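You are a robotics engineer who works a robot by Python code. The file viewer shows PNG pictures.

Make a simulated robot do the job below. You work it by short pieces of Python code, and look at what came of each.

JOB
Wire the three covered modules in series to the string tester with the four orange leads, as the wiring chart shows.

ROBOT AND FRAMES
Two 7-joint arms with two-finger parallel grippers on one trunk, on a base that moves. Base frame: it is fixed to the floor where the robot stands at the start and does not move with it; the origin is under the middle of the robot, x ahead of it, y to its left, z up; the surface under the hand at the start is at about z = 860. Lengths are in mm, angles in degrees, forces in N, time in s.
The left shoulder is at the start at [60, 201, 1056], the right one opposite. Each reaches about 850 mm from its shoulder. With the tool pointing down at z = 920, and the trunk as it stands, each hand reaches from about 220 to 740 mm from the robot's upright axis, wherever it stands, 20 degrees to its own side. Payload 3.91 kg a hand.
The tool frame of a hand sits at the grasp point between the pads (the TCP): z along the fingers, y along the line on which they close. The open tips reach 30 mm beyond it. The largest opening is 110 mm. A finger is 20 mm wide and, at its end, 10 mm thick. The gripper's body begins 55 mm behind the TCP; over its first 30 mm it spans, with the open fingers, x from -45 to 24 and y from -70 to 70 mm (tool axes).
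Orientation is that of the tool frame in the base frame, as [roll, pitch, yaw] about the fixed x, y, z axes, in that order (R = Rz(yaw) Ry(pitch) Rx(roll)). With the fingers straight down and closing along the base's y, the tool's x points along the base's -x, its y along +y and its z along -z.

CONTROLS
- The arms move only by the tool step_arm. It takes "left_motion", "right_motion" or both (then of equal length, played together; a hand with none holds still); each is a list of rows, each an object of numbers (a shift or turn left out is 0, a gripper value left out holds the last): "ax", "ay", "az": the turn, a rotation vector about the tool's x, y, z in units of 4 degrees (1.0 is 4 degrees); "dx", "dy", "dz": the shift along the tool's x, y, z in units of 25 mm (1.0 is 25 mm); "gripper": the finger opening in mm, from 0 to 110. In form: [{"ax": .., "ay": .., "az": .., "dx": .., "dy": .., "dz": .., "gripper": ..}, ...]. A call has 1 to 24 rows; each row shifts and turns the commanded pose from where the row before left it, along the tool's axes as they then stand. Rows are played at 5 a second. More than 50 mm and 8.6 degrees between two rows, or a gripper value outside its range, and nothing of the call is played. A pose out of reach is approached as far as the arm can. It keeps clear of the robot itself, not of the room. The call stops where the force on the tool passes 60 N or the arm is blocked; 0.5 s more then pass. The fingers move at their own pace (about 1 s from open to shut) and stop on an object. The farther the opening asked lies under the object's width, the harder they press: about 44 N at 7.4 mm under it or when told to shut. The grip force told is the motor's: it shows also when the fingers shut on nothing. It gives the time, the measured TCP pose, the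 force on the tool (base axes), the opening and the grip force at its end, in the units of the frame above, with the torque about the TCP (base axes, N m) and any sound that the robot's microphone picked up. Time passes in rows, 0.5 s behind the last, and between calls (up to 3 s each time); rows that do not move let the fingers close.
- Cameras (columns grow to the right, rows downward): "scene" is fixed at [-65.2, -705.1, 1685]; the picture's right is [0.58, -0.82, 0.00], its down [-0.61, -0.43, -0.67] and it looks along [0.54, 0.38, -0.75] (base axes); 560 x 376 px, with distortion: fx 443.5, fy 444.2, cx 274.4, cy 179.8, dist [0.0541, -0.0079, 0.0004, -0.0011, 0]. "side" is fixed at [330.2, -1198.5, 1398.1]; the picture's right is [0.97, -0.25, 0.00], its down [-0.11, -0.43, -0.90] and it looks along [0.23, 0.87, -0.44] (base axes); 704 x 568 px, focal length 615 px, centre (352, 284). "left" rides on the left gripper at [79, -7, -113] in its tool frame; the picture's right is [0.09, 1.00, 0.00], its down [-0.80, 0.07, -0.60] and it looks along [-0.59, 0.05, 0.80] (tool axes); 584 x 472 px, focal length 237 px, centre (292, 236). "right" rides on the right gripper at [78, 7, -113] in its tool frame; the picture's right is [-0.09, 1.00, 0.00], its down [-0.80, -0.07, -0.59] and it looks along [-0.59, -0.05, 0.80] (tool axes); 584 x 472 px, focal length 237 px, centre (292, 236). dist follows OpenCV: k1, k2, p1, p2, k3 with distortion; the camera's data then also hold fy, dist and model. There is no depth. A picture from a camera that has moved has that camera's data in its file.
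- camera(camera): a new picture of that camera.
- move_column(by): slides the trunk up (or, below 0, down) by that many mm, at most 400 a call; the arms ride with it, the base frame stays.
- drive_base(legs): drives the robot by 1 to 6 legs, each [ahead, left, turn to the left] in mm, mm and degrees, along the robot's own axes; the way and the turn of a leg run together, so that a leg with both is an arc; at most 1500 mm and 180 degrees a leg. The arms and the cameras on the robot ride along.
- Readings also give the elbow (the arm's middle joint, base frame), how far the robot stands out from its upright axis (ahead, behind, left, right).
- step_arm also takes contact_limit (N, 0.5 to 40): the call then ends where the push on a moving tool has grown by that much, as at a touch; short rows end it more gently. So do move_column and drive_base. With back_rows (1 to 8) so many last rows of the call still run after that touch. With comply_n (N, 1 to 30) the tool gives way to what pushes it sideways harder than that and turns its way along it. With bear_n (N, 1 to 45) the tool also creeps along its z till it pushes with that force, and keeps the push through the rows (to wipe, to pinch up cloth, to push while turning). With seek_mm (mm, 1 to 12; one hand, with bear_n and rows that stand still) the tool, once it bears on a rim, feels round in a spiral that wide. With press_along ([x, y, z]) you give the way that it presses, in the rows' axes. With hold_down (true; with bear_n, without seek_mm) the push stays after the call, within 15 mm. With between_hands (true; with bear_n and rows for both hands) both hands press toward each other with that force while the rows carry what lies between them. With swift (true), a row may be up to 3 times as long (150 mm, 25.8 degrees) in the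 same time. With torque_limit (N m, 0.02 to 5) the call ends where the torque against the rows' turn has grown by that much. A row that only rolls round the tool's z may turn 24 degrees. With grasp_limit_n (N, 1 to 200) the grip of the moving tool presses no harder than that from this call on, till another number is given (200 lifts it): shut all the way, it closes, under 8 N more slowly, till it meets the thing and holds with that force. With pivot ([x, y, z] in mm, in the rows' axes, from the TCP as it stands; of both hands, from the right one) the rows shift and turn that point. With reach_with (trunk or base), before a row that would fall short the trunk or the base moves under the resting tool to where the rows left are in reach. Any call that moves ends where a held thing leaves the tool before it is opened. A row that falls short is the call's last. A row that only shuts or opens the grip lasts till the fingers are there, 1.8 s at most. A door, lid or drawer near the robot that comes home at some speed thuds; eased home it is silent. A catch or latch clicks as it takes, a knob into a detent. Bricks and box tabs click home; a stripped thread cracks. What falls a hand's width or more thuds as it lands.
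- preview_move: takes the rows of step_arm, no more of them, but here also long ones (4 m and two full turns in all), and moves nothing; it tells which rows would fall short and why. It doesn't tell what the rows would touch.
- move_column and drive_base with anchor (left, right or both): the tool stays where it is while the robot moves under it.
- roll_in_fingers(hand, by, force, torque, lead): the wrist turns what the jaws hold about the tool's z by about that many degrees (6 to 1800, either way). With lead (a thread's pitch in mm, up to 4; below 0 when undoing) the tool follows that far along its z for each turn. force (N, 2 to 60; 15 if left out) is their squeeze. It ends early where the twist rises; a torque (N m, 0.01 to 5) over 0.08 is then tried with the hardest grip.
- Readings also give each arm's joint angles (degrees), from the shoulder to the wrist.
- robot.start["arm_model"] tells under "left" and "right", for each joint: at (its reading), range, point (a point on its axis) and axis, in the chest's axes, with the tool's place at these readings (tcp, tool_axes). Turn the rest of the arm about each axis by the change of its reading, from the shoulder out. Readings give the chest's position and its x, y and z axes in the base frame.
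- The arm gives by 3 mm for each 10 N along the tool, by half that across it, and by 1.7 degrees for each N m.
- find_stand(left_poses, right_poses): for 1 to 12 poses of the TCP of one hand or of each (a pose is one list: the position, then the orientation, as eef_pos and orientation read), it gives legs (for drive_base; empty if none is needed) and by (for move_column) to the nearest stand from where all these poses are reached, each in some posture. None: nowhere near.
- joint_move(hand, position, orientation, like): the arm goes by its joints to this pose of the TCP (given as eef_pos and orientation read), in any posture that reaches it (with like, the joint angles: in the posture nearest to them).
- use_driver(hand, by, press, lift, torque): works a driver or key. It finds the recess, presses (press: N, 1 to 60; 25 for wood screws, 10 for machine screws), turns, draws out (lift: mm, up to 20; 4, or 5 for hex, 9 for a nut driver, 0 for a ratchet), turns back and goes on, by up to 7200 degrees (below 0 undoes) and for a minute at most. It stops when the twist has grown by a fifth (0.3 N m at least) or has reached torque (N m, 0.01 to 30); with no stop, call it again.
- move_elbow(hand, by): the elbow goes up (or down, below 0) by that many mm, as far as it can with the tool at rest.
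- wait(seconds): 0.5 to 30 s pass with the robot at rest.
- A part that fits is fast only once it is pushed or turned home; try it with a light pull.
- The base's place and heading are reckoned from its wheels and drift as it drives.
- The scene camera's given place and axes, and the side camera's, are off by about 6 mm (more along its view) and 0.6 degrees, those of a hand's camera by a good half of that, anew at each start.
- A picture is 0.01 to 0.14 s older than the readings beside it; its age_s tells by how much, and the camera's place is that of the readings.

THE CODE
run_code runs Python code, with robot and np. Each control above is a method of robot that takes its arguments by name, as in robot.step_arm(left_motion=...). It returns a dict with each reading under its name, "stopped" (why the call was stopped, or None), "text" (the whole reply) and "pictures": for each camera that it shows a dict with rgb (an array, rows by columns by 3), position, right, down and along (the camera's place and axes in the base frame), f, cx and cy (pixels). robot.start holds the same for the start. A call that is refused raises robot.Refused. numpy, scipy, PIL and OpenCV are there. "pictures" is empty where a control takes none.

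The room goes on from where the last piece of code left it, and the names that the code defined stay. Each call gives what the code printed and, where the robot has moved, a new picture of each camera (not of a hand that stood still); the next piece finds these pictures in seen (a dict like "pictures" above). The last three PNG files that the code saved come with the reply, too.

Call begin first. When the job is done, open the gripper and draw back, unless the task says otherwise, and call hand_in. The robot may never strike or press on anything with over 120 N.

Request:
begin()

```text
The code runs in /workdir/runs/start0.
t: 0.0
left_eef_pos: [439.5, 64.9, 1154.9]
left_orientation: [180.0, 0.0, -180.0]
left_force: [0.1, 0.3, 0.3]
left_ft_torque: [0.0, -0.05, 0.01]
left_gripper_width: 110.1
left_gripper_force: 0.0
left_joint angles: [-30.8, 24.5, 1.0, 78.1, -17.4, 88.3, 33.9]
left_elbow: [178.3, 241.3, 1371.9]
right_eef_pos: [386.7, -222.8, 1245.2]
right_orientation: [179.8, -0.1, 179.9]
right_force: [-0.6, 0.0, -0.1]
right_ft_torque: [0.01, 0.01, -0.02]
right_gripper_width: 109.9
right_gripper_force: 0.2
right_joint angles: [-2.1, 6.2, 20.0, 76.3, -21.4, 104.6, 18.0]
right_elbow: [97.2, -313.6, 1370.6]
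trunk travel left (down, up): [-500.0, 90.0]
robot x, y, heading: [-2.2, 0.6, 0.1]
stands out: [493.0, 287.0, 313.0, 389.0]
chest position: [1.7, -0.4, 1054.8]
chest axes: [[1.0, 0.0, -0.0015], [0.0, 1.0, 0.0004], [0.0015, -0.0004, 1.0]]
at 0 s; pictures: scene, right, left, side
```

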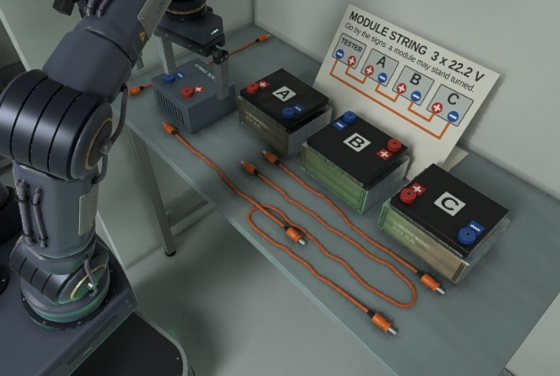

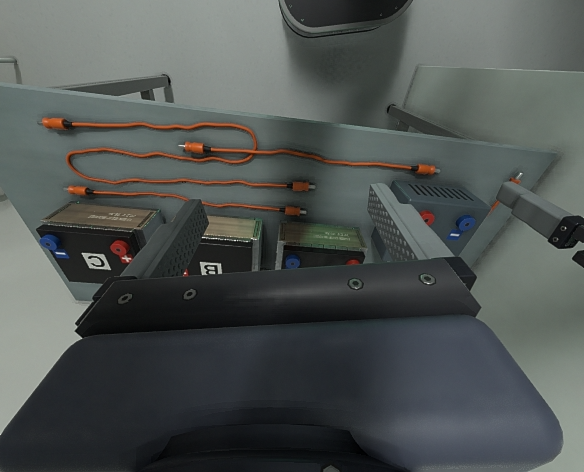

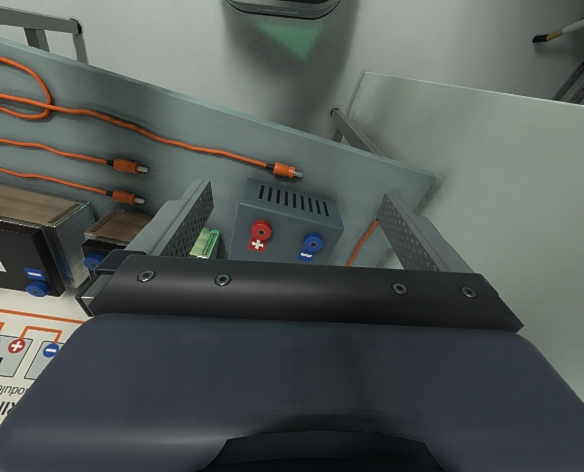

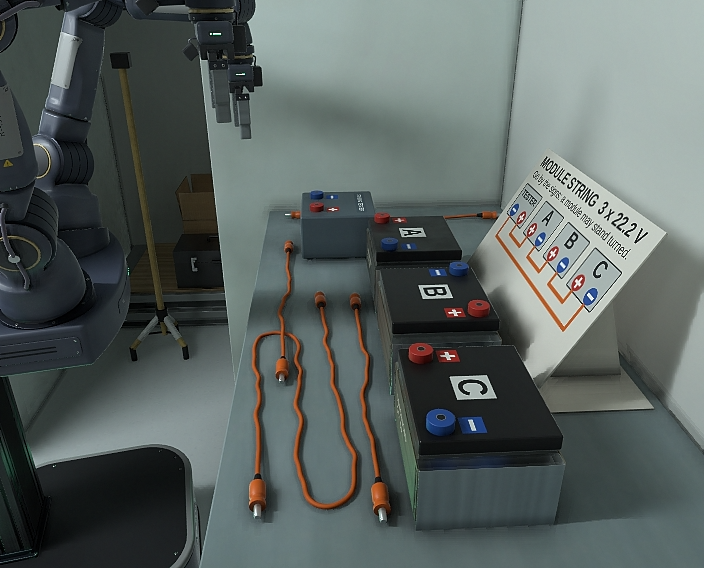

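```python
from PIL import Image
import os
print(os.getcwd(), os.listdir('.'))
S=robot.start
print(S.keys())
for k,p in S['pictures'].items():
    print(k,{a:b for a,b in p.items() if a!='rgb'})
def crop(p,box,s,name):
    im=Image.fromarray(p['rgb'] if isinstance(p,dict) else p).crop(box)
    im=im.resize((int(im.width*s),int(im.height*s)),Image.LANCZOS); im.save(name)
crop(S['pictures']['scene'],(300,0,520,170),5,'a.png')
crop(S['pictures']['scene'],(110,20,530,350),3,'b.png')
crop(S['pictures']['side'],(220,130,680,550),2.6,'c.png')
print(S['arm_model'])
```

```text
/workdir/runs/start0 ['now.json', '.link', '.new', '.mark', '.shown', 'printed.txt', 'pics']
dict_keys(['stopped', 'text', 't', 'left_eef_pos', 'left_orientation', 'left_force', 'left_ft_torque', 'left_gripper_width', 'left_gripper_force', 'left_joint angles', 'left_elbow', 'right_eef_pos', 'right_orientation', 'right_force', 'right_ft_torque', 'right_gripper_width', 'right_gripper_force', 'right_joint angles', 'right_elbow', 'trunk travel left (down, up)', 'robot x, y, heading', 'stands out', 'chest position', 'chest axes', 'pictures', 'arm_model'])
scene {'position': array([ -65.2, -705.1, 1685. ]), 'right': array([ 0.5771, -0.8167,  0.    ]), 'down': array([-0.6092, -0.4305, -0.666 ]), 'along': array([ 0.5439,  0.3844, -0.7459]), 'f': 443.5, 'cx': 274.4, 'cy': 179.8, 'fy': 444.2, 'dist': array([ 0.0541, -0.0079,  0.0004, -0.0011,  0.    ]), 'model': 'radial', 'age_s': 0.118}
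right {'position': array([ 307. , -214.6, 1358.3]), 'right': array([0.091 , 0.9958, 0.0025]), 'down': array([ 0.8008, -0.0747,  0.5943]), 'along': array([ 0.592 , -0.0521, -0.8042]), 'f': 237.2, 'cx': 292.0, 'cy': 236.0, 'age_s': 0.02}
left {'position': array([ 362.3,   57.1, 1268. ]), 'right': array([-0.0883,  0.9961, -0.0015]), 'down': array([0.8022, 0.072 , 0.5926]), 'along': array([ 0.5905,  0.0512, -0.8055]), 'f': 237.2, 'cx': 292.0, 'cy': 236.0, 'age_s': 0.021}
side {'position': array([  330.2, -1198.5,  1398.1]), 'right': array([ 0.9678, -0.2518,  0.    ]), 'down': array([-0.1119, -0.4301, -0.8958]), 'along': array([ 0.2256,  0.8669, -0.4445]), 'f': 614.6, 'cx': 352.0, 'cy': 284.0, 'age_s': 0.064}
{'left': {'at': [-30.81, 24.49, 0.99, 78.13, -17.39, 88.32, 33.93], 'range': [[-129.0, 129.0], [-84.0, 118.0], [-147.0, 147.0], [2.0, 152.0], [-164.0, 164.0], [-115.0, 115.0], [-172.0, 172.0]], 'point': [[58.6, 146.6, -150.9], [58.4, 201.8, 0.2], [94.3, 213.3, 94.4], [178.2, 240.0, 314.0], [261.0, 184.3, 311.2], [437.0, 65.9, 305.4], [437.2, 65.9, 235.4]], 'axis': [[-0.0014, 0.3433, 0.9392], [0.5127, 0.8066, -0.294], [-0.3545, -0.113, -0.9282], [0.5261, 0.7965, -0.2979], [-0.8294, 0.558, 0.0273], [0.5582, 0.8297, 0.0008], [-0.0021, 0.0005, 1.0]], 'slides': [False, False, False, False, False, False, False], 'tcp': [437.4, 65.8, 100.4], 'tool_axes': [[-1.0, 0.0001, -0.0021], [0.0001, 1.0, -0.0004], [0.0021, -0.0005, -1.0]]}, 'right': {'at': [-2.07, 6.22, 19.99, 76.27, -21.35, 104.65, 17.98], 'range': [[-129.0, 129.0], [-84.0, 118.0], [-147.0, 147.0], [2.0, 152.0], [-164.0, 164.0], [-115.0, 115.0], [-172.0, 172.0]], 'point': [[58.6, -145.9, -150.8], [58.4, -201.0, 0.4], [69.2, -235.1, 95.3], [94.5, -314.8, 316.6], [186.4, -285.2, 342.1], [381.6, -222.3, 396.3], [381.8, -222.3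, 326.3]], 'axis': [[0.0014, 0.3425, -0.9395], [-0.0366, 0.9389, 0.3422], [0.1068, -0.3368, 0.9355], [-0.3741, 0.8581, 0.3517], [0.9203, 0.2965, 0.2554], [-0.3066, 0.9518, -0.0004], [0.0026, 0.0005, -1.0]], 'slides': [False, False, False, False, False, False, False], 'tcp': [382.2, -222.2, 191.3], 'tool_axes': [[-1.0, 0.0022, -0.0026], [0.0022, 1.0, 0.0005], [0.0026, 0.0005, -1.0]]}}
at 0 s; pictures: a.png, b.png, c.png
```

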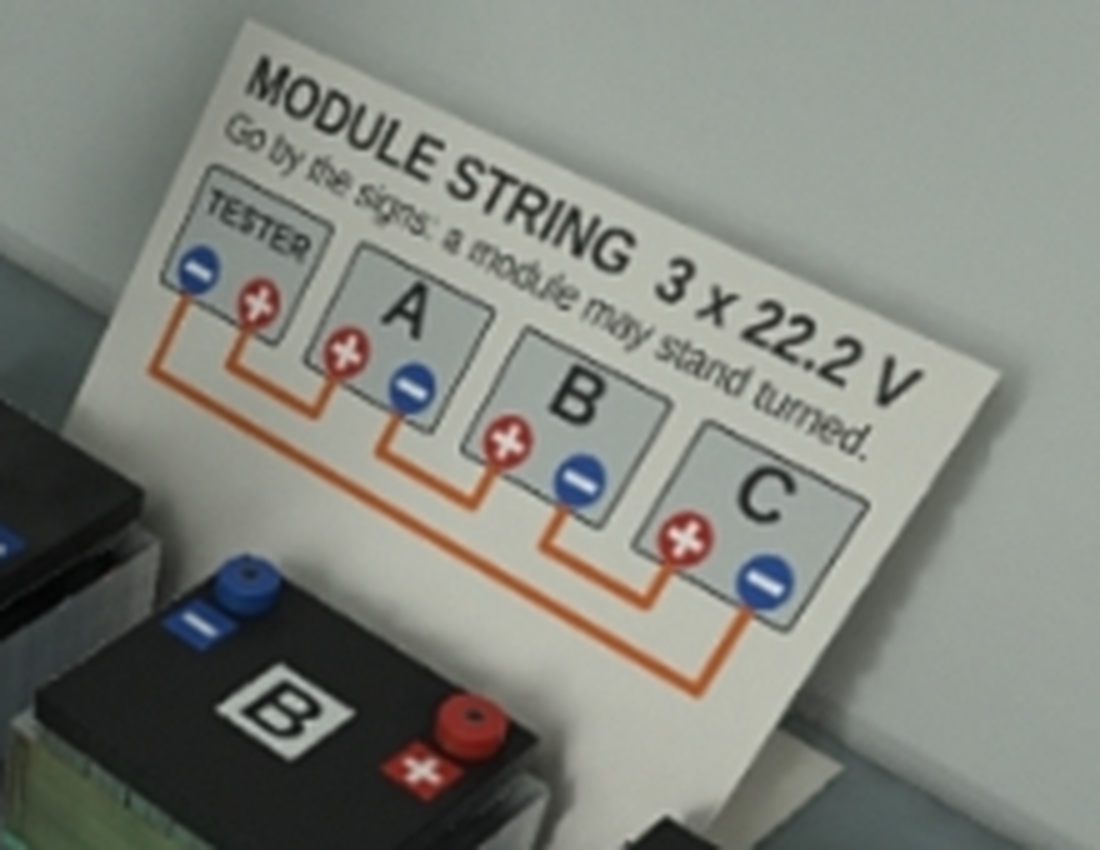

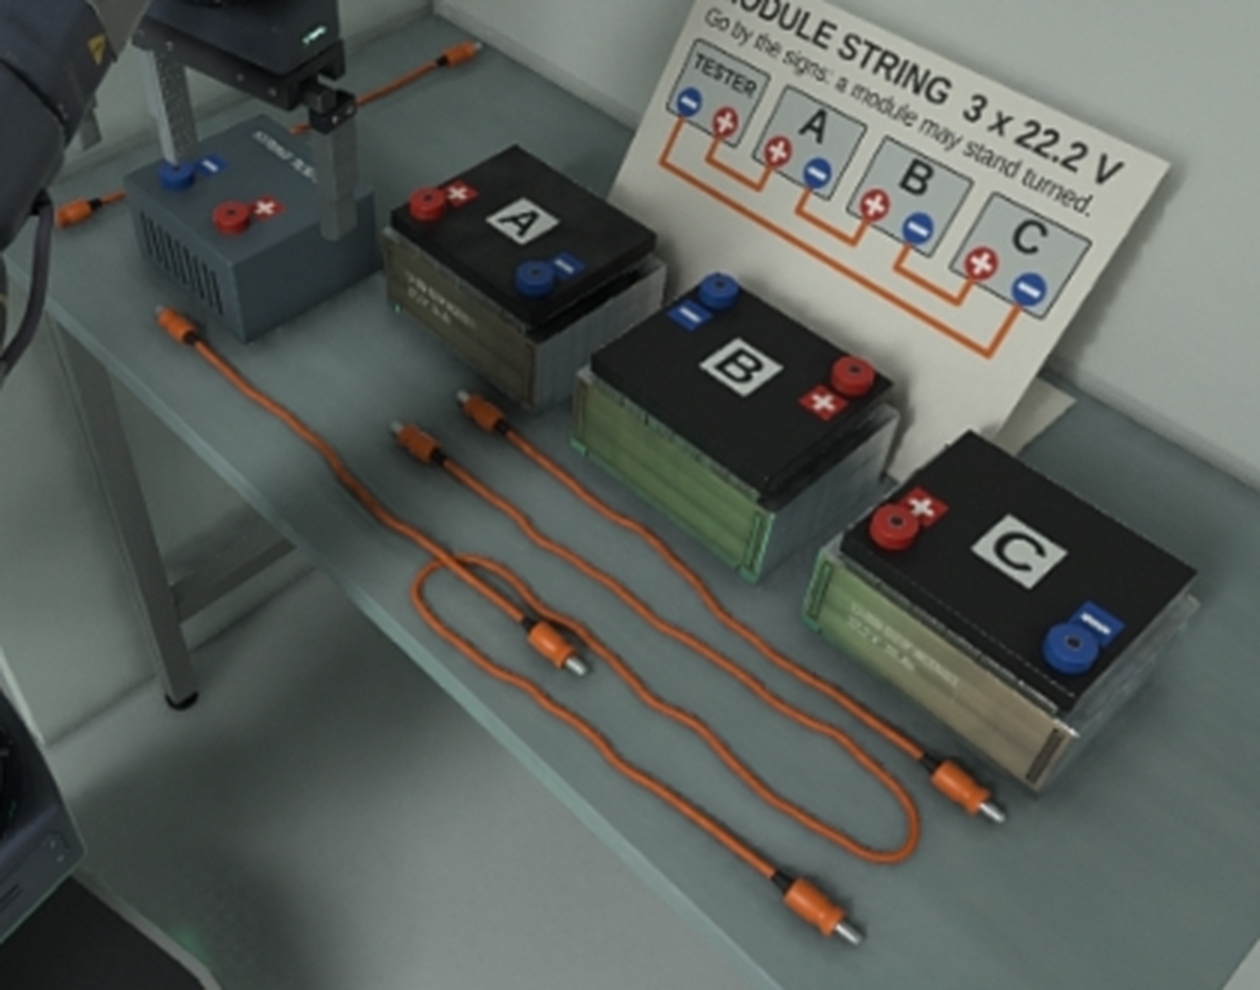

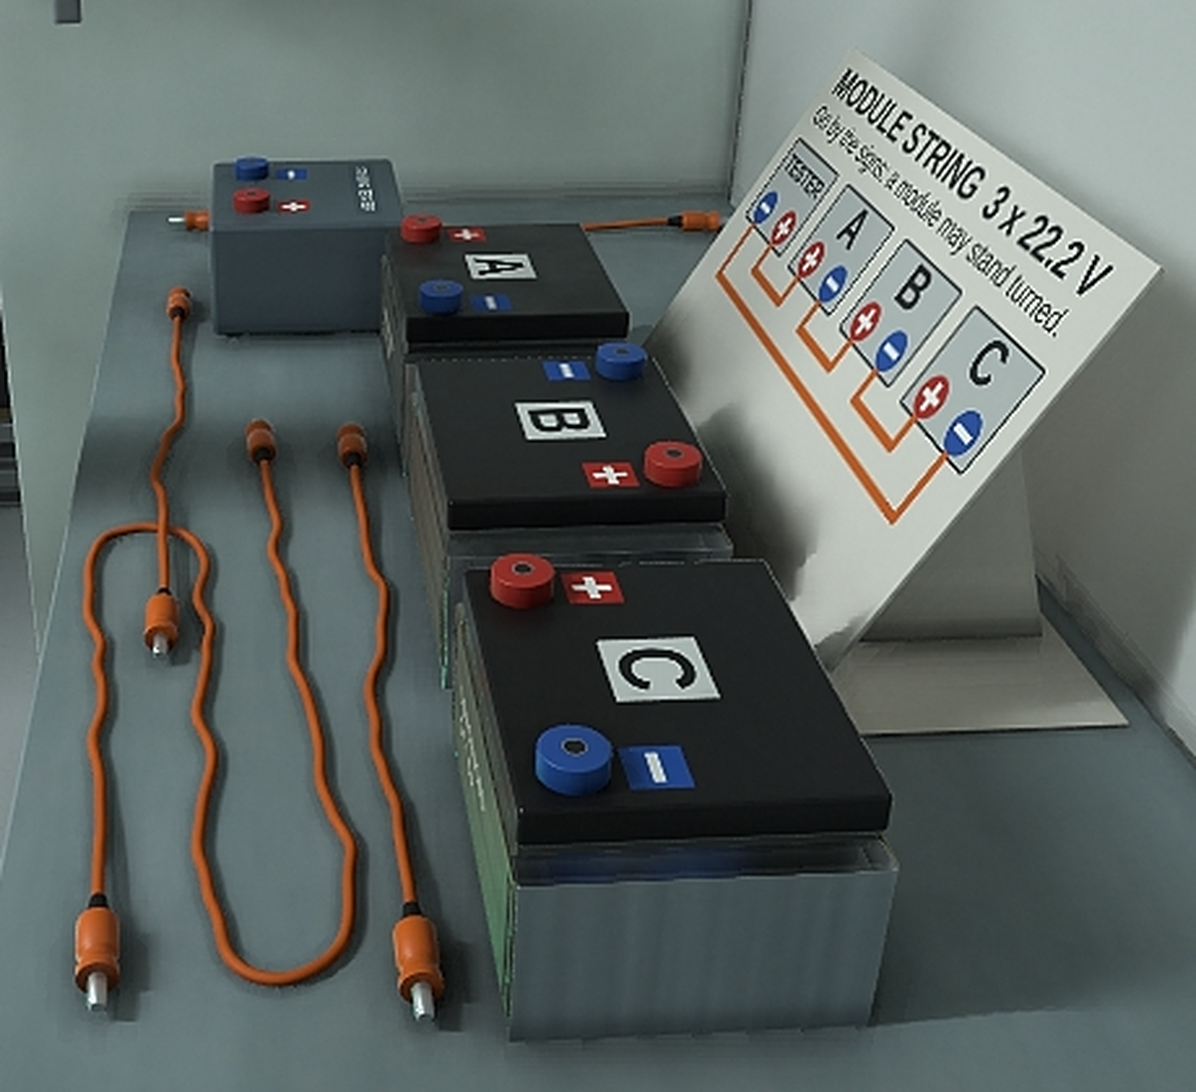

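```python
import cv2
from scipy.spatial.transform import Rotation as Rot
np.set_printoptions(precision=1,suppress=True,linewidth=150)
def ray(p,uv):
    u,v=uv
    if 'dist' in p and p.get('dist') is not None:
        K=np.array([[p['f'],0,p['cx']],[0,p.get('fy',p['f']),p['cy']],[0,0,1.]])
        x,y=cv2.undistortPoints(np.array([[[u,v]]],float),K,np.array(p['dist'],float))[0,0]
    else:
        x=(u-p['cx'])/p['f']; y=(v-p['cy'])/p['f']
    d=x*np.array(p['right'])+y*np.array(p['down'])+np.array(p['along'])
    return np.array(p['position'],float),d/np.linalg.norm(d)
def proj(p,X):
    d=np.array(X,float)-p['position']
    c=np.array([d@p['right'],d@p['down'],d@p['along']])
    if 'dist' in p and p.get('dist') is not None:
        K=np.array([[p['f'],0,p['cx']],[0,p.get('fy',p['f']),p['cy']],[0,0,1.]])
        return cv2.projectPoints(c[None],np.zeros(3),np.zeros(3),K,np.array(p['dist'],float))[0][0,0]
    return np.array([p['cx']+p['f']*c[0]/c[2],p['cy']+p['f']*c[1]/c[2]])
def onz(p,uv,z):
    o,d=ray(p,uv); return o+d*(z-o[2])/d[2]
def tri(obs):
    A=np.zeros((3,3));b=np.zeros(3);R=[]
    for p,uv in obs:
        o,d=ray(p,uv);M=np.eye(3)-np.outer(d,d);A+=M;b+=M@o;R.append((o,M))
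    X=np.linalg.solve(A,b)
    return X,np.array([np.linalg.norm(M@(X-o)) for o,M in R])
P0=S['pictures']
sc=lambda x,y:(110+x/3-.5,20+y/3-.5)
sd=lambda x,y:(220+x/2.6-.5,130+y/2.6-.5)
pts={'T-':((176,171),(252,162)),'T+':((231,213),(251,194)),'A+':((427,198),(421,222)),'A-':((535,273),(440,289)),'B-':((719,285),(621,352)),'B+':((853,369),(673,454)),'C+':((896,521),(522,569)),'C-':((1072,642),(574,747)),
'L1 far':((176,325),(179,302)),'L1 near':((550,645),(161,618)),'LL far':((417,443),(260,441)),'LL near':((815,906),(97,940)),'L2 far':((483,411),(351,443)),'L2 near':((961,786),(416,950)),'L3 back':((459,54),(700,220)),'L3 front':((75,212),(198,219)),
'chart TR':((1170,164),(1162,268))}
for k,(a,b) in pts.items():
    print(k,*tri([(P0['scene'],sc(*a)),(P0['side'],sd(*b))]))
print('chart TL',tri([(P0['scene'],(300+247/5,20/5)),(P0['side'],sd(857,50))]))
crop(P0['right'],(0,60,584,320),2.4,'a.png')
crop(P0['left'],(0,40,584,320),2.4,'b.png')
```

```text
T- [589.8 108.7 972.1] [3.2 3.2]
T+ [572.4  26.7 972.2] [3.6 3.6]
A+ [ 674.9 -109.4  985.8] [2.7 2.7]
A- [ 647.3 -241.3  985.6] [1.6 1.6]
B- [ 722.6 -370.6  985.9] [0. 0.]
B+ [ 696.4 -500.8  984.9] [0.7 0.7]
C+ [ 576.1 -589.3  984.2] [1.1 1.1]
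C- [ 549.5 -720.2  982.6] [2.2 2.2]
L1 far [513.7  60.8 868.7] [3.4 3.4]
L1 near [ 423.3 -410.3  865.4] [0.4 0.4]
LL far [ 527.1 -205.7  866.5] [1.4 1.4]
LL near [ 355.3 -658.8  867. ] [2.3 2.3]
L2 far [ 587.6 -231.   869.8] [1.3 1.3]
L2 near [ 490.  -701.8  868.2] [2.8 2.8]
L3 back [1025.2  115.8  876.5] [2.7 2.7]
L3 front [564.8 243.6 878.5] [7.3 7.3]
chart TR [ 862.8 -632.6 1126.4] [1.9 1.9]
chart TL (array([ 950.5, -224.4, 1125. ]), array([0.5, 0.5]))
at 0 s; pictures: a.png, b.png
```

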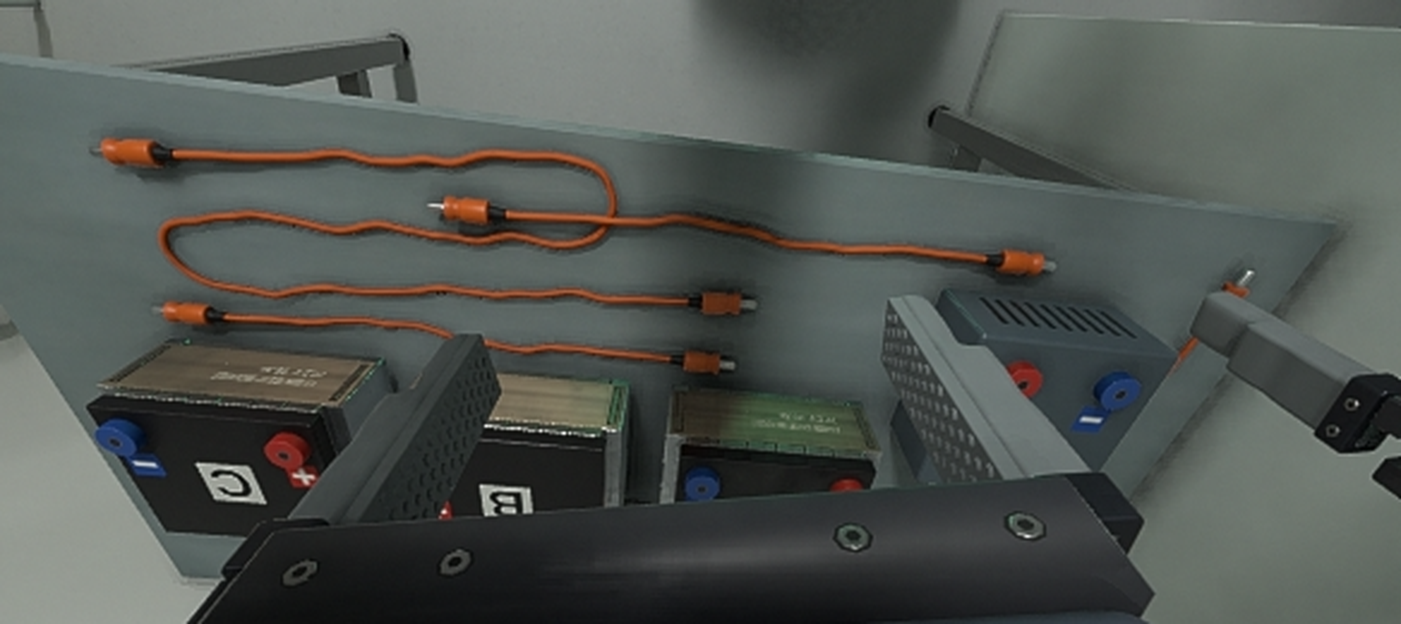

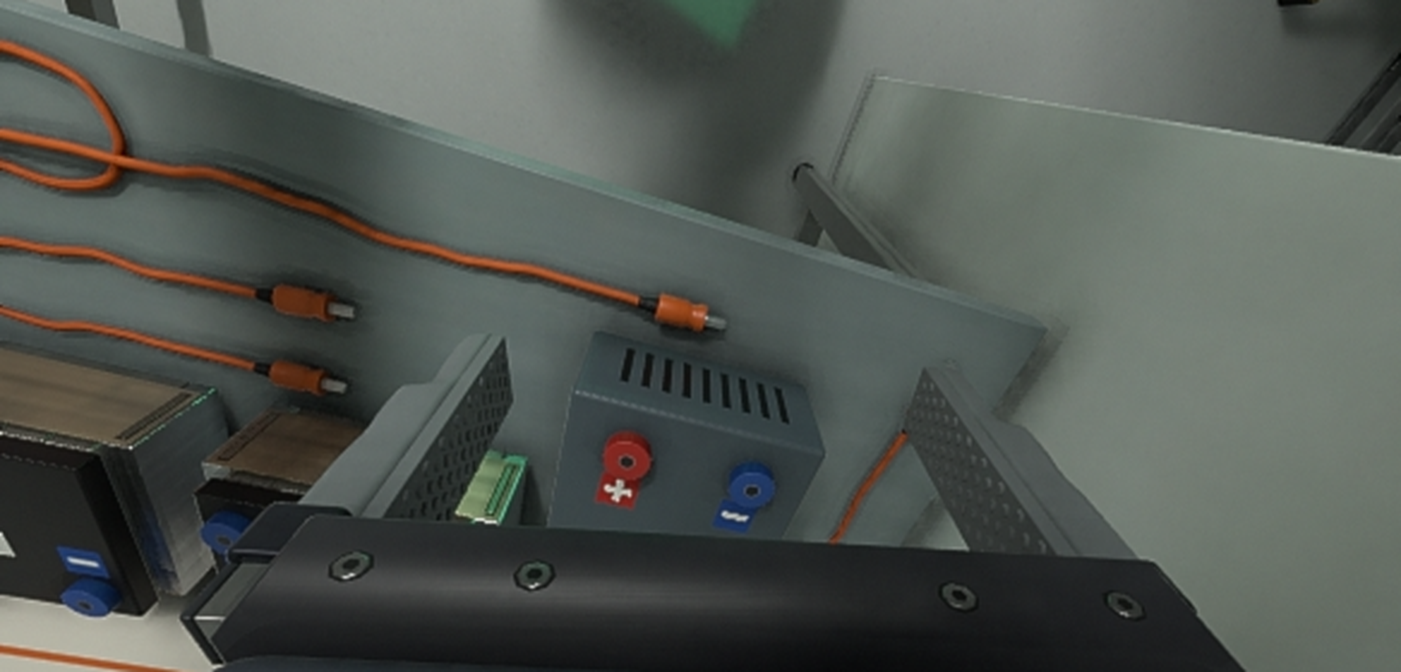

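```python
TH=np.radians(-11.7)
U=np.array([np.cos(TH),np.sin(TH),0]);V=np.array([-np.sin(TH),np.cos(TH),0]);Z=np.array([0,0,1.])
def uv(X): X=np.array(X,float); return np.array([X@U,X@V,X[2]])
def W(u,v,z): return u*U+v*V+z*Z
lc=lambda x,y:(x/2.4-.5,40+y/2.4-.5); rc=lambda x,y:(x/2.4-.5,60+y/2.4-.5)
print('corner',uv(onz(P0['left'],lc(1045,326),860)),uv(onz(P0['right'],rc(1337,224),860)))
print('edge',uv(onz(P0['left'],lc(215,60),860)),uv(onz(P0['right'],rc(0,60),860)))
print('wall floor',uv(onz(P0['left'],lc(875,75),0)),uv(onz(P0['left'],lc(832,180),0)),uv(onz(P0['right'],rc(1002,14),0)))
print('L3 tip',uv(onz(P0['right'],rc(1250,273),871)),uv(onz(P0['left'],lc(870,480),864)))
print('C corner',uv(onz(P0['side'],sd(510,1040),860)),uv(onz(P0['side'],sd(873,1025),860)))
print('back wall',uv(onz(P0['side'],sd(1190,745),860)),uv(onz(P0['side'],sd(730,205),860)))
print('base',uv(onz(P0['side'],(190,480),250)))
for k,(a,b) in pts.items():
    print(k,uv(tri([(P0['scene'],sc(*a)),(P0['side'],sd(*b))])[0]))
crop(P0['side'],(130,0,300,160),6,'a.png')
print(robot.start['text'])
import inspect
print([m for m in dir(robot) if not m.startswith('_')])
print(open('now.json').read()[:300] if False else '')
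```

```text
corner [427. 422. 860.] [435.  417.6 860. ]
edge [ 428.3 -141.3  860. ] [ 436.  -657.2  860. ]
wall floor [284.  439.8   0. ] [465.6 437.    0. ] [295.2 435.4   0. ]
L3 tip [481.4 361.2 871. ] [593.6 360.4 864. ]
C corner [ 660. -629.  860.] [ 814.9 -628.9  860. ]
back wall [1046.9 -453.9  860. ] [1031.4  402.1  860. ]
base [212.2  98.3 250. ]
T- [555.5 226.  972.1]
T+ [555.  142.2 972.2]
A+ [683.1  29.7 985.8]
A- [ 682.8 -105.   985.6]
B- [ 782.7 -216.4  985.9]
B+ [ 783.5 -349.2  984.9]
C+ [ 683.6 -460.3  984.2]
C- [ 684.1 -593.8  982.6]
L1 far [490.7 163.7 868.7]
L1 near [ 497.7 -316.   865.4]
LL far [557.9 -94.5 866.5]
LL near [ 481.6 -573.1  867. ]
L2 far [ 622.3 -107.   869.8]
L2 near [ 622.1 -587.8  868.2]
L3 back [980.4 321.3 876.5]
L3 front [503.6 353.1 878.5]
chart TR [ 973.2 -444.5 1126.4]
t: 0.0
left_eef_pos: [439.5, 64.9, 1154.9]
left_orientation: [180.0, 0.0, -180.0]
left_force: [0.1, 0.3, 0.3]
left_ft_torque: [0.0, -0.05, 0.01]
left_gripper_width: 110.1
left_gripper_force: 0.0
left_joint angles: [-30.8, 24.5, 1.0, 78.1, -17.4, 88.3, 33.9]
left_elbow: [178.3, 241.3, 1371.9]
right_eef_pos: [386.7, -222.8, 1245.2]
right_orientation: [179.8, -0.1, 179.9]
right_force: [-0.6, 0.0, -0.1]
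right_ft_torque: [0.01, 0.01, -0.02]
right_gripper_width: 109.9
right_gripper_force: 0.2
right_joint angles: [-2.1, 6.2, 20.0, 76.3, -21.4, 104.6, 18.0]
right_elbow: [97.2, -313.6, 1370.6]
trunk travel left (down, up): [-500.0, 90.0]
robot x, y, heading: [-2.2, 0.6, 0.1]
stands out: [493.0, 287.0, 313.0, 389.0]
chest position: [1.7, -0.4, 1054.8]
chest axes: [[1.0, 0.0, -0.0015], [0.0, 1.0, 0.0004], [0.0015, -0.0004, 1.0]]
['Refused', 'start']
at 0 s; pictures: a.png
```

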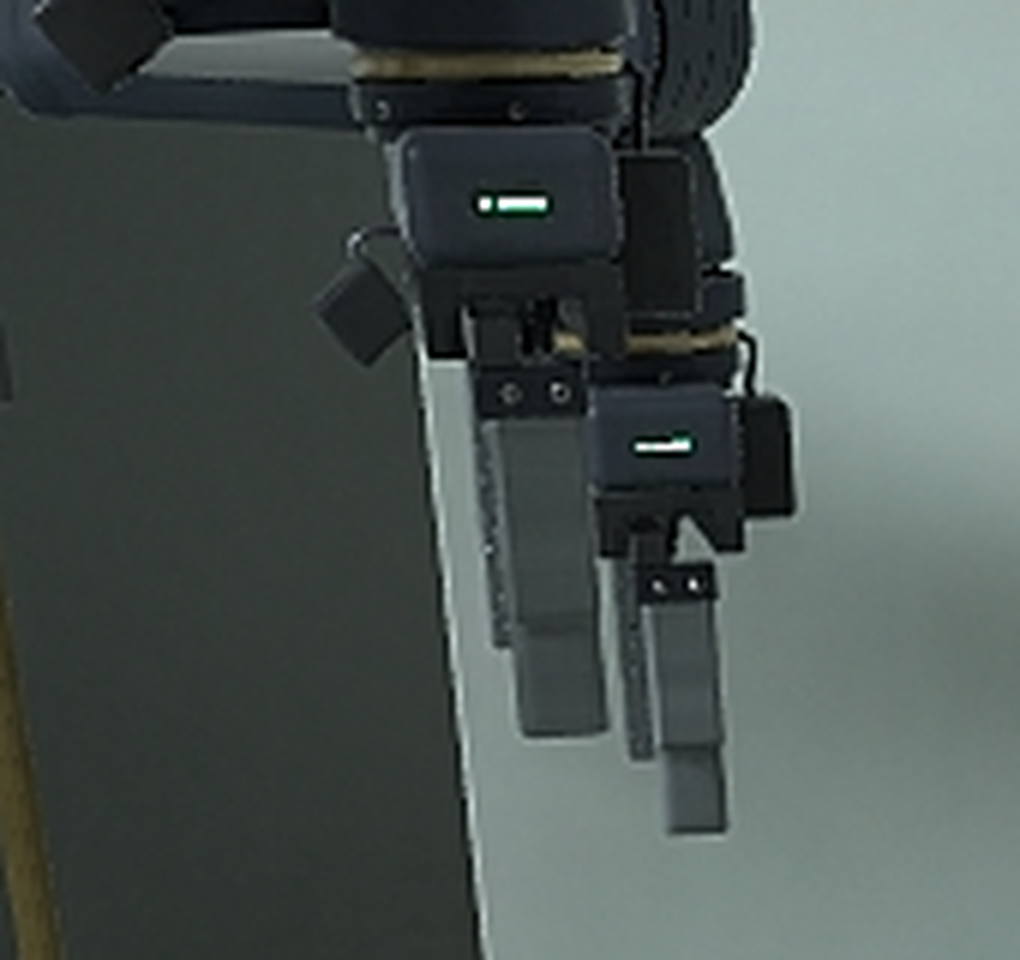

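```python
from PIL import ImageDraw
def Rof(o): return Rot.from_euler('xyz',o,degrees=True).as_matrix()
def eul(R): return Rot.from_matrix(R).as_euler('xyz',degrees=True)
last=dict(S)
def upd(r):
    for k,v in r.items():
        if k!='pictures': last[k]=v
    return r
def pose(h,r=None):
    r=r or last
    return np.array(r[h+'_eef_pos'],float),Rof(r[h+'_orientation'])
AM=S['arm_model']
def fk(h,q,chest=None,axes=None,full=False):
    m=AM[h]; R=np.eye(3);t=np.zeros(3);P=[];A=[]
    for i in range(7):
        p=np.array(m['point'][i]);a=np.array(m['axis'][i]);a=a/np.linalg.norm(a)
        P.append(R@p+t);A.append(R@a)
        Ri=Rot.from_rotvec(a*np.radians(q[i]-m['at'][i])).as_matrix()
        t=t+R@(p-Ri@p);R=R@Ri
    tcp=R@np.array(m['tcp'])+t;Rt=R@np.array(m['tool_axes']).T
    c=np.array(last['chest position'] if chest is None else chest);C=np.array(last['chest axes'] if axes is None else axes).T
    if full: return c+C@tcp,C@Rt,np.array(P)@C.T+c,np.array(A)@C.T
    return c+C@tcp,C@Rt
for h in('left','right'):
    print(fk(h,S[h+'_joint angles'])[0],pose(h)[0])
im=Image.fromarray(P0['side']['rgb']).crop((130,0,300,160)).resize((1020,960),Image.LANCZOS);d=ImageDraw.Draw(im)
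for h,col in(('left','red'),('right','yellow')):
    p,R=pose(h)
    for q in([79,0,-113],[0,0,0],[0,-55,30],[0,55,30],[24,-70,-55],[-45,-70,-55],[24,-70,-85],[-45,-70,-85]):
        x,y=proj(P0['side'],p+R@q);x=(x+.5-130)*6;y=(y+.5)*6;d.ellipse((x-4,y-4,x+4,y+4),fill=col)
im.save('a.png')
```

```text
[ 439.5   65.3 1154.7] [ 439.5   64.9 1154.9]
[ 384.2 -222.6 1245.5] [ 386.7 -222.8 1245.2]
at 0 s; pictures: a.png
```

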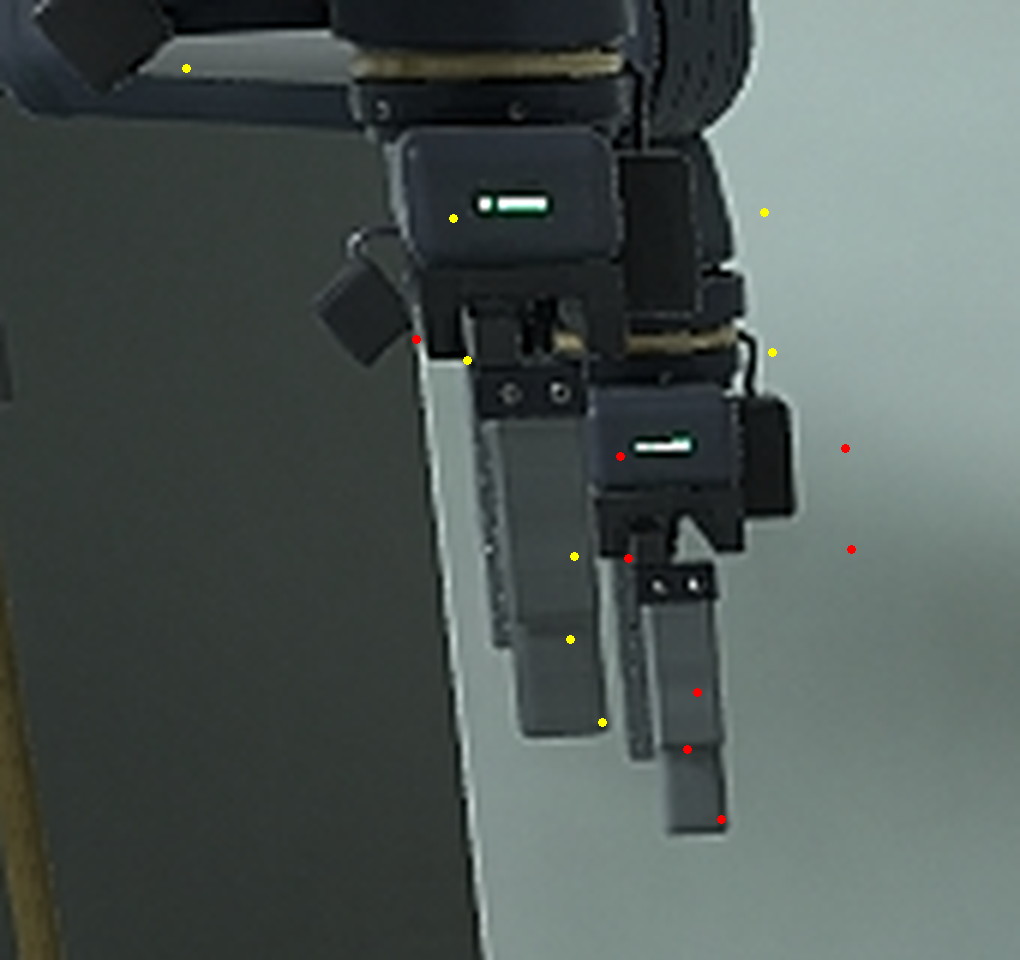

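```python
def rows_for(p0,R0,p1,R1,n,grip=None,ease=False):
    rv=Rot.from_matrix(R0.T@R1).as_rotvec();rows=[];R=R0.copy()
    s=np.linspace(0,1,n+1)
    if ease: s=0.5*s+0.5*(1-np.cos(np.pi*s))/2
    for i in range(n):
        ds=s[i+1]-s[i]
        d=R.T@((p1-p0)*ds)/25; a=np.degrees(rv*ds)/4
        row=dict(dx=float(d[0]),dy=float(d[1]),dz=float(d[2]),ax=float(a[0]),ay=float(a[1]),az=float(a[2]))
        if grip is not None: row['gripper']=float(grip)
        rows.append(row);R=R@Rot.from_rotvec(rv*ds).as_matrix()
    return rows
def brief(r,hs=('left','right')):
    s='t=%.0f stopped=%s'%(r['t'],r['stopped'])
    for h in hs:
        p,R=pose(h,r)
        s+='\n %s uv=%s F=%s T=%s w=%.1f g=%.0f q=%s elb=%s'%(h[0],uv(p),uv(r[h+'_force']),np.round(r[h+'_ft_torque'],2).tolist(),r[h+'_gripper_width'],r[h+'_gripper_force'],np.round(r[h+'_joint angles']).astype(int).tolist(),np.round(uv(r[h+'_elbow'])).astype(int).tolist())
    extra=[l for l in r['text'].split('\n') if not any(l.startswith(k) for k in('t:','left_','right_','trunk','robot x','stands','chest'))]
    print(s,*extra)
def nrows(T,mm,deg):
    n=1
    for h,(p1,R1) in T.items():
        p0,R0=pose(h)
        n=max(n,int(np.ceil(np.linalg.norm(p1-p0)/mm)),int(np.ceil(np.degrees(Rot.from_matrix(R0.T@R1).magnitude())/deg)))
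    return n
def mkrows(T,mm=25,deg=5,grip=None):
    n=nrows(T,mm,deg);grip=grip or {}
    return {h+'_motion':rows_for(*pose(h),np.array(p1,float),R1,n,grip.get(h),ease=n>3) for h,(p1,R1) in T.items()},n
def move(T,mm=25,deg=5,grip=None,quiet=False,**kw):
    M,n=mkrows(T,mm,deg,grip)
    for i in range(0,n,24):
        r=upd(robot.step_arm(**{k:v[i:i+24] for k,v in M.items()},**kw))
        if r['stopped']: break
    if not quiet or r['stopped']:
        brief(r,T.keys())
        for h,(p1,R1) in T.items():
            p,R=pose(h);print('  err',h[0],uv(p-p1),'%.1f deg'%np.degrees(Rot.from_matrix(R.T@R1).magnitude()))
    return r
def preview(path):
    # path: list of dicts hand->(p,R)
    M={}
    for h in path[0]:
        p,R=pose(h);rows=[]
        for T in path:
            p1,R1=T.get(h,(p,R));rows+=rows_for(p,R,np.array(p1,float),R1,1);p,R=np.array(p1,float),R1
        M[h+'_motion']=rows
    r=robot.preview_move(**M);print(r['text']);return r
def grip(h,w,n=1,**kw):
    r=upd(robot.step_arm(**{h+'_motion':[{'gripper':float(w)}]+[{}]*(n-1)},**kw));return r
def cam(c): return robot.camera(camera=c)['pictures'][c]
def Rz(a): return Rot.from_euler('z',a,degrees=True).as_matrix()
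RD=Rof([180,0,180])
p,R=pose('right')
r=move({'right':(np.array([400,-300,1180.]),Rz(-80)@RD)},grip={'right':36})
ps=cam('side');crop(ps,(130,0,330,200),5,'a.png')
```

```text
t=4 stopped=None
 r uv=[ 451.1 -212.4 1182. ] F=[-0.5  0.2 -0.2] T=[-0.04, 0.0, 0.02] w=36.4 g=0 q=[4, 4, 8, 84, -21, 93, 84] elb=[148, -295, 1374] right joints allow a turn about the tool's z of: [90.0, -250.0]
  err r [-1.5  0.2  2. ] 0.2 deg
at 4 s; pictures: scene, right, side, a.png
```

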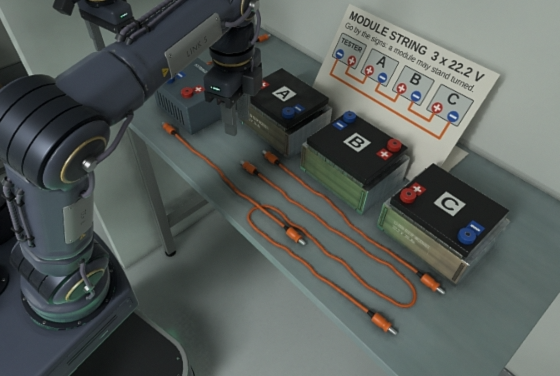

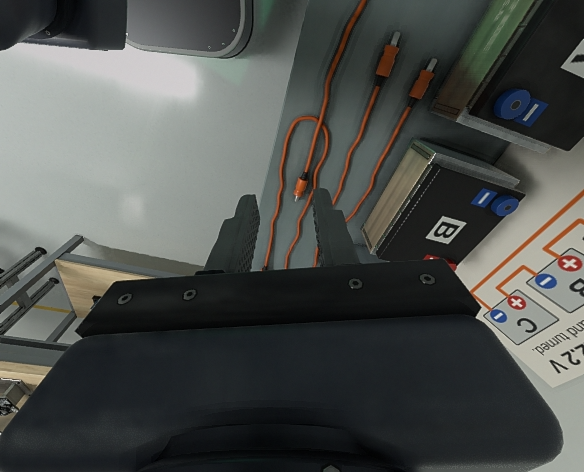

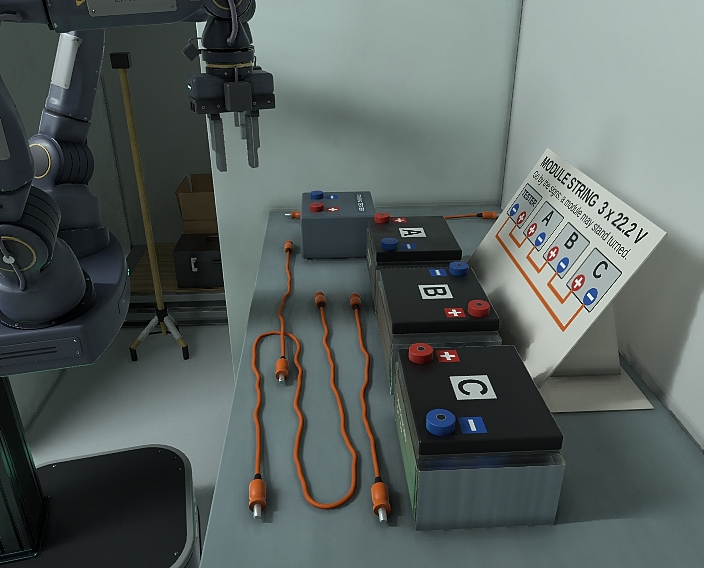

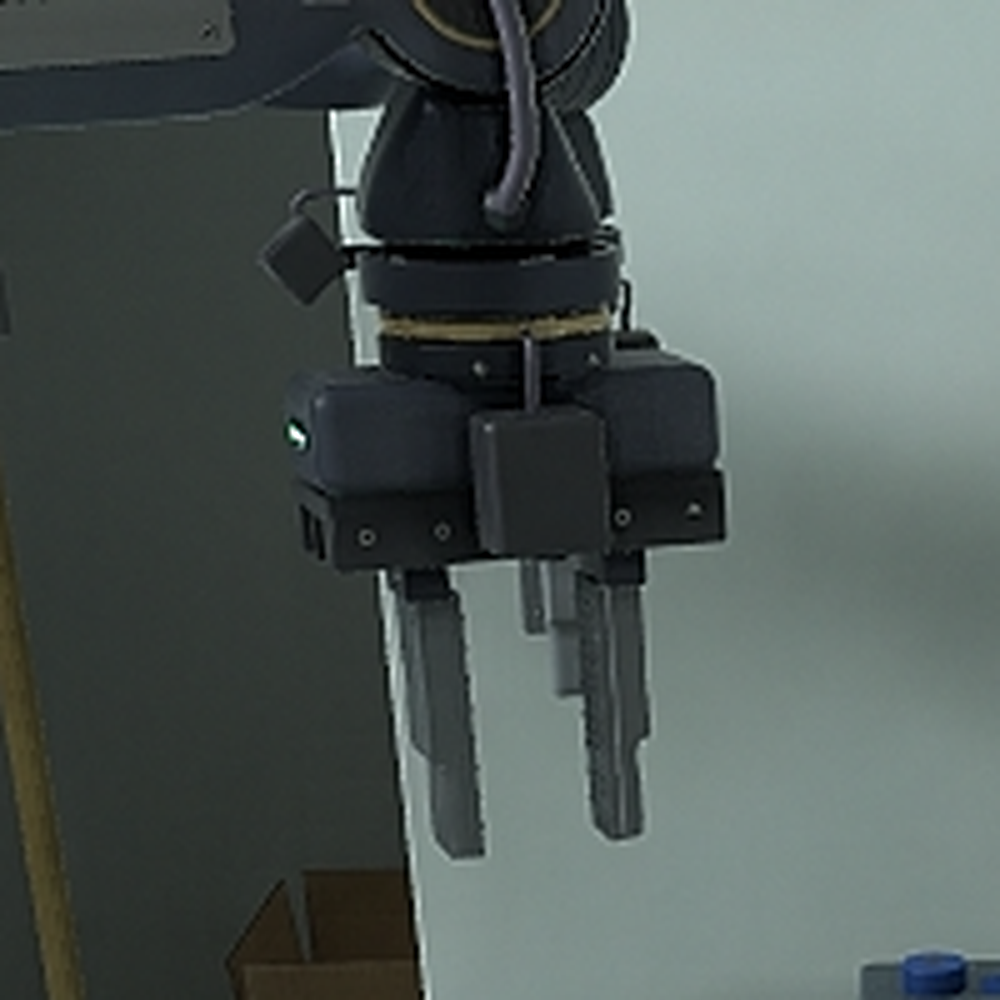

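```python
r=upd(robot.drive_base(legs=[[0,0,-11.8],[30,-130,0]]));brief(r);print(r['robot x, y, heading'],r['chest position'],r['stands out'])
def Rtool(az,tilt):
    # tool z leans from straight down by tilt toward azimuth az (deg, from +u toward +v); camera on the lower/near side for tilt>0
    a=np.radians(az);t=np.radians(tilt);h=np.cos(a)*U+np.sin(a)*V
    z=np.sin(t)*h-np.cos(t)*Z; x=-np.cos(t)*h-np.sin(t)*Z
    return np.column_stack([x,np.cross(z,x),z])
views=[]
def look(h,tag=''):
    p=cam(h);p=dict(p);p['hand']=h;p['pose']=pose(h);p['tag']=tag;views.append(p);return p
T={'left':(W(640,110,1110),Rtool(0,-10)),'right':(W(700,-300,1120),Rtool(0,-10))}
preview([T])
```

```text
t=7 stopped=None
 l uv=[ 471.5  -65.2 1154.4] F=[ 0.1  0.3 -0.4] T=[0.03, 0.04, 0.02] w=110.1 g=0 q=[-31, 25, 1, 78, -17, 88, 34] elb=[209, 109, 1370]
 r uv=[ 427.7 -429.2 1181.9] F=[0.4 0.6 0.3] T=[0.01, 0.02, -0.02] w=36.4 g=0 q=[4, 4, 8, 84, -21, 93, 84] elb=[117, -450, 1374]
[3.8, -132.6, -11.8] [4.4, -135.2, 1055.9] [493.0, 287.0, 312.0, 382.0]
right hand would fall short: row 1 (row 1: joint 6 at its end (1 is at the shoulder); short by 67.0 mm and 17.0 degrees; no clear posture reaches the last pose from here; it does with the base 200.0 mm ahead and 0.0 to the left; it does with the tool turned by [-6.0, -29.0, 0.0] degrees about the base axes; with reach_with the robot looks for a place from which the rows are in reach)
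at 7 s; pictures: scene, right, left, side
```

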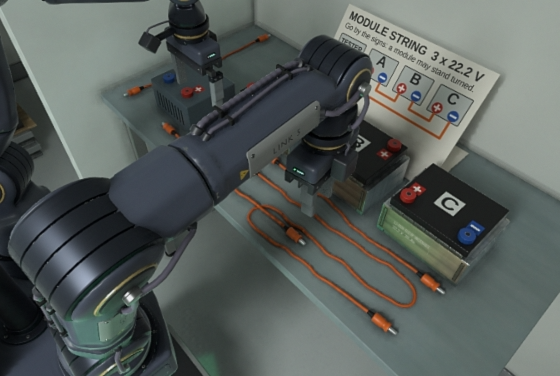

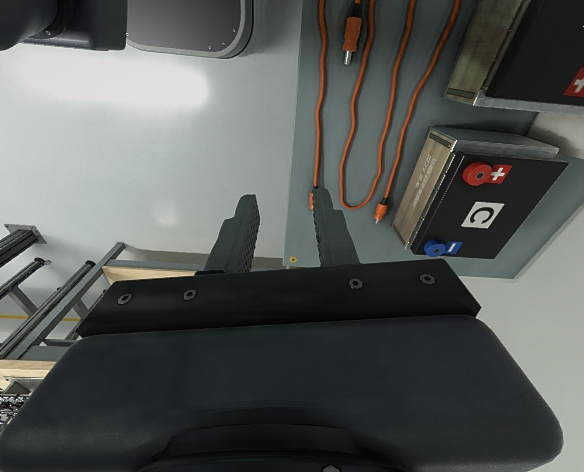

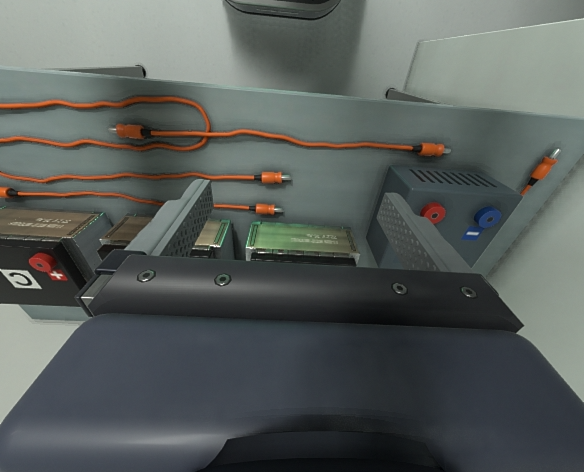

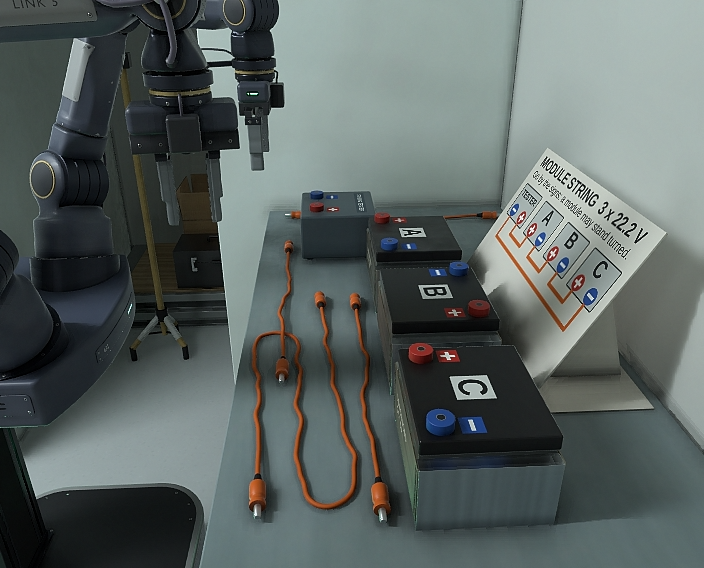

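```python
T={'left':(W(640,40,1110),Rtool(0,10)),'right':(W(690,-330,1110),Rtool(0,12))}
r=preview([T])
if 'short' not in r['text']:
    move(T,grip={'left':110,'right':110})
    a=look('left');b=look('right')
    crop(a,(0,0,584,300),2.4,'a.png');crop(b,(0,0,584,300),2.4,'b.png')
```

```text
every row is in reach
t=11 stopped=None
 l uv=[ 639.4   40.  1109.2] F=[-1.1 -0.9  0.6] T=[0.05, 0.02, 0.0] w=110.1 g=0 q=[-14, 39, -3, 57, -20, 79, 13] elb=[296, 112, 1319]
 r uv=[ 691.4 -331.2 1110. ] F=[-0.4 -0.6  0.2] T=[0.01, 0.01, 0.02] w=109.9 g=0 q=[-3, 48, 18, 40, -35, 86, 12] elb=[344, -398, 1272] left joints allow a turn about the tool's z of: [200.0, -170.0] right joints allow a turn about the tool's z of: [170.0, -190.0]
  err l [-0.6 -0.  -0.8] 0.5 deg
  err r [ 1.4 -1.2  0. ] 0.2 deg
at 11 s; pictures: scene, right, left, side, a.png, b.png
```

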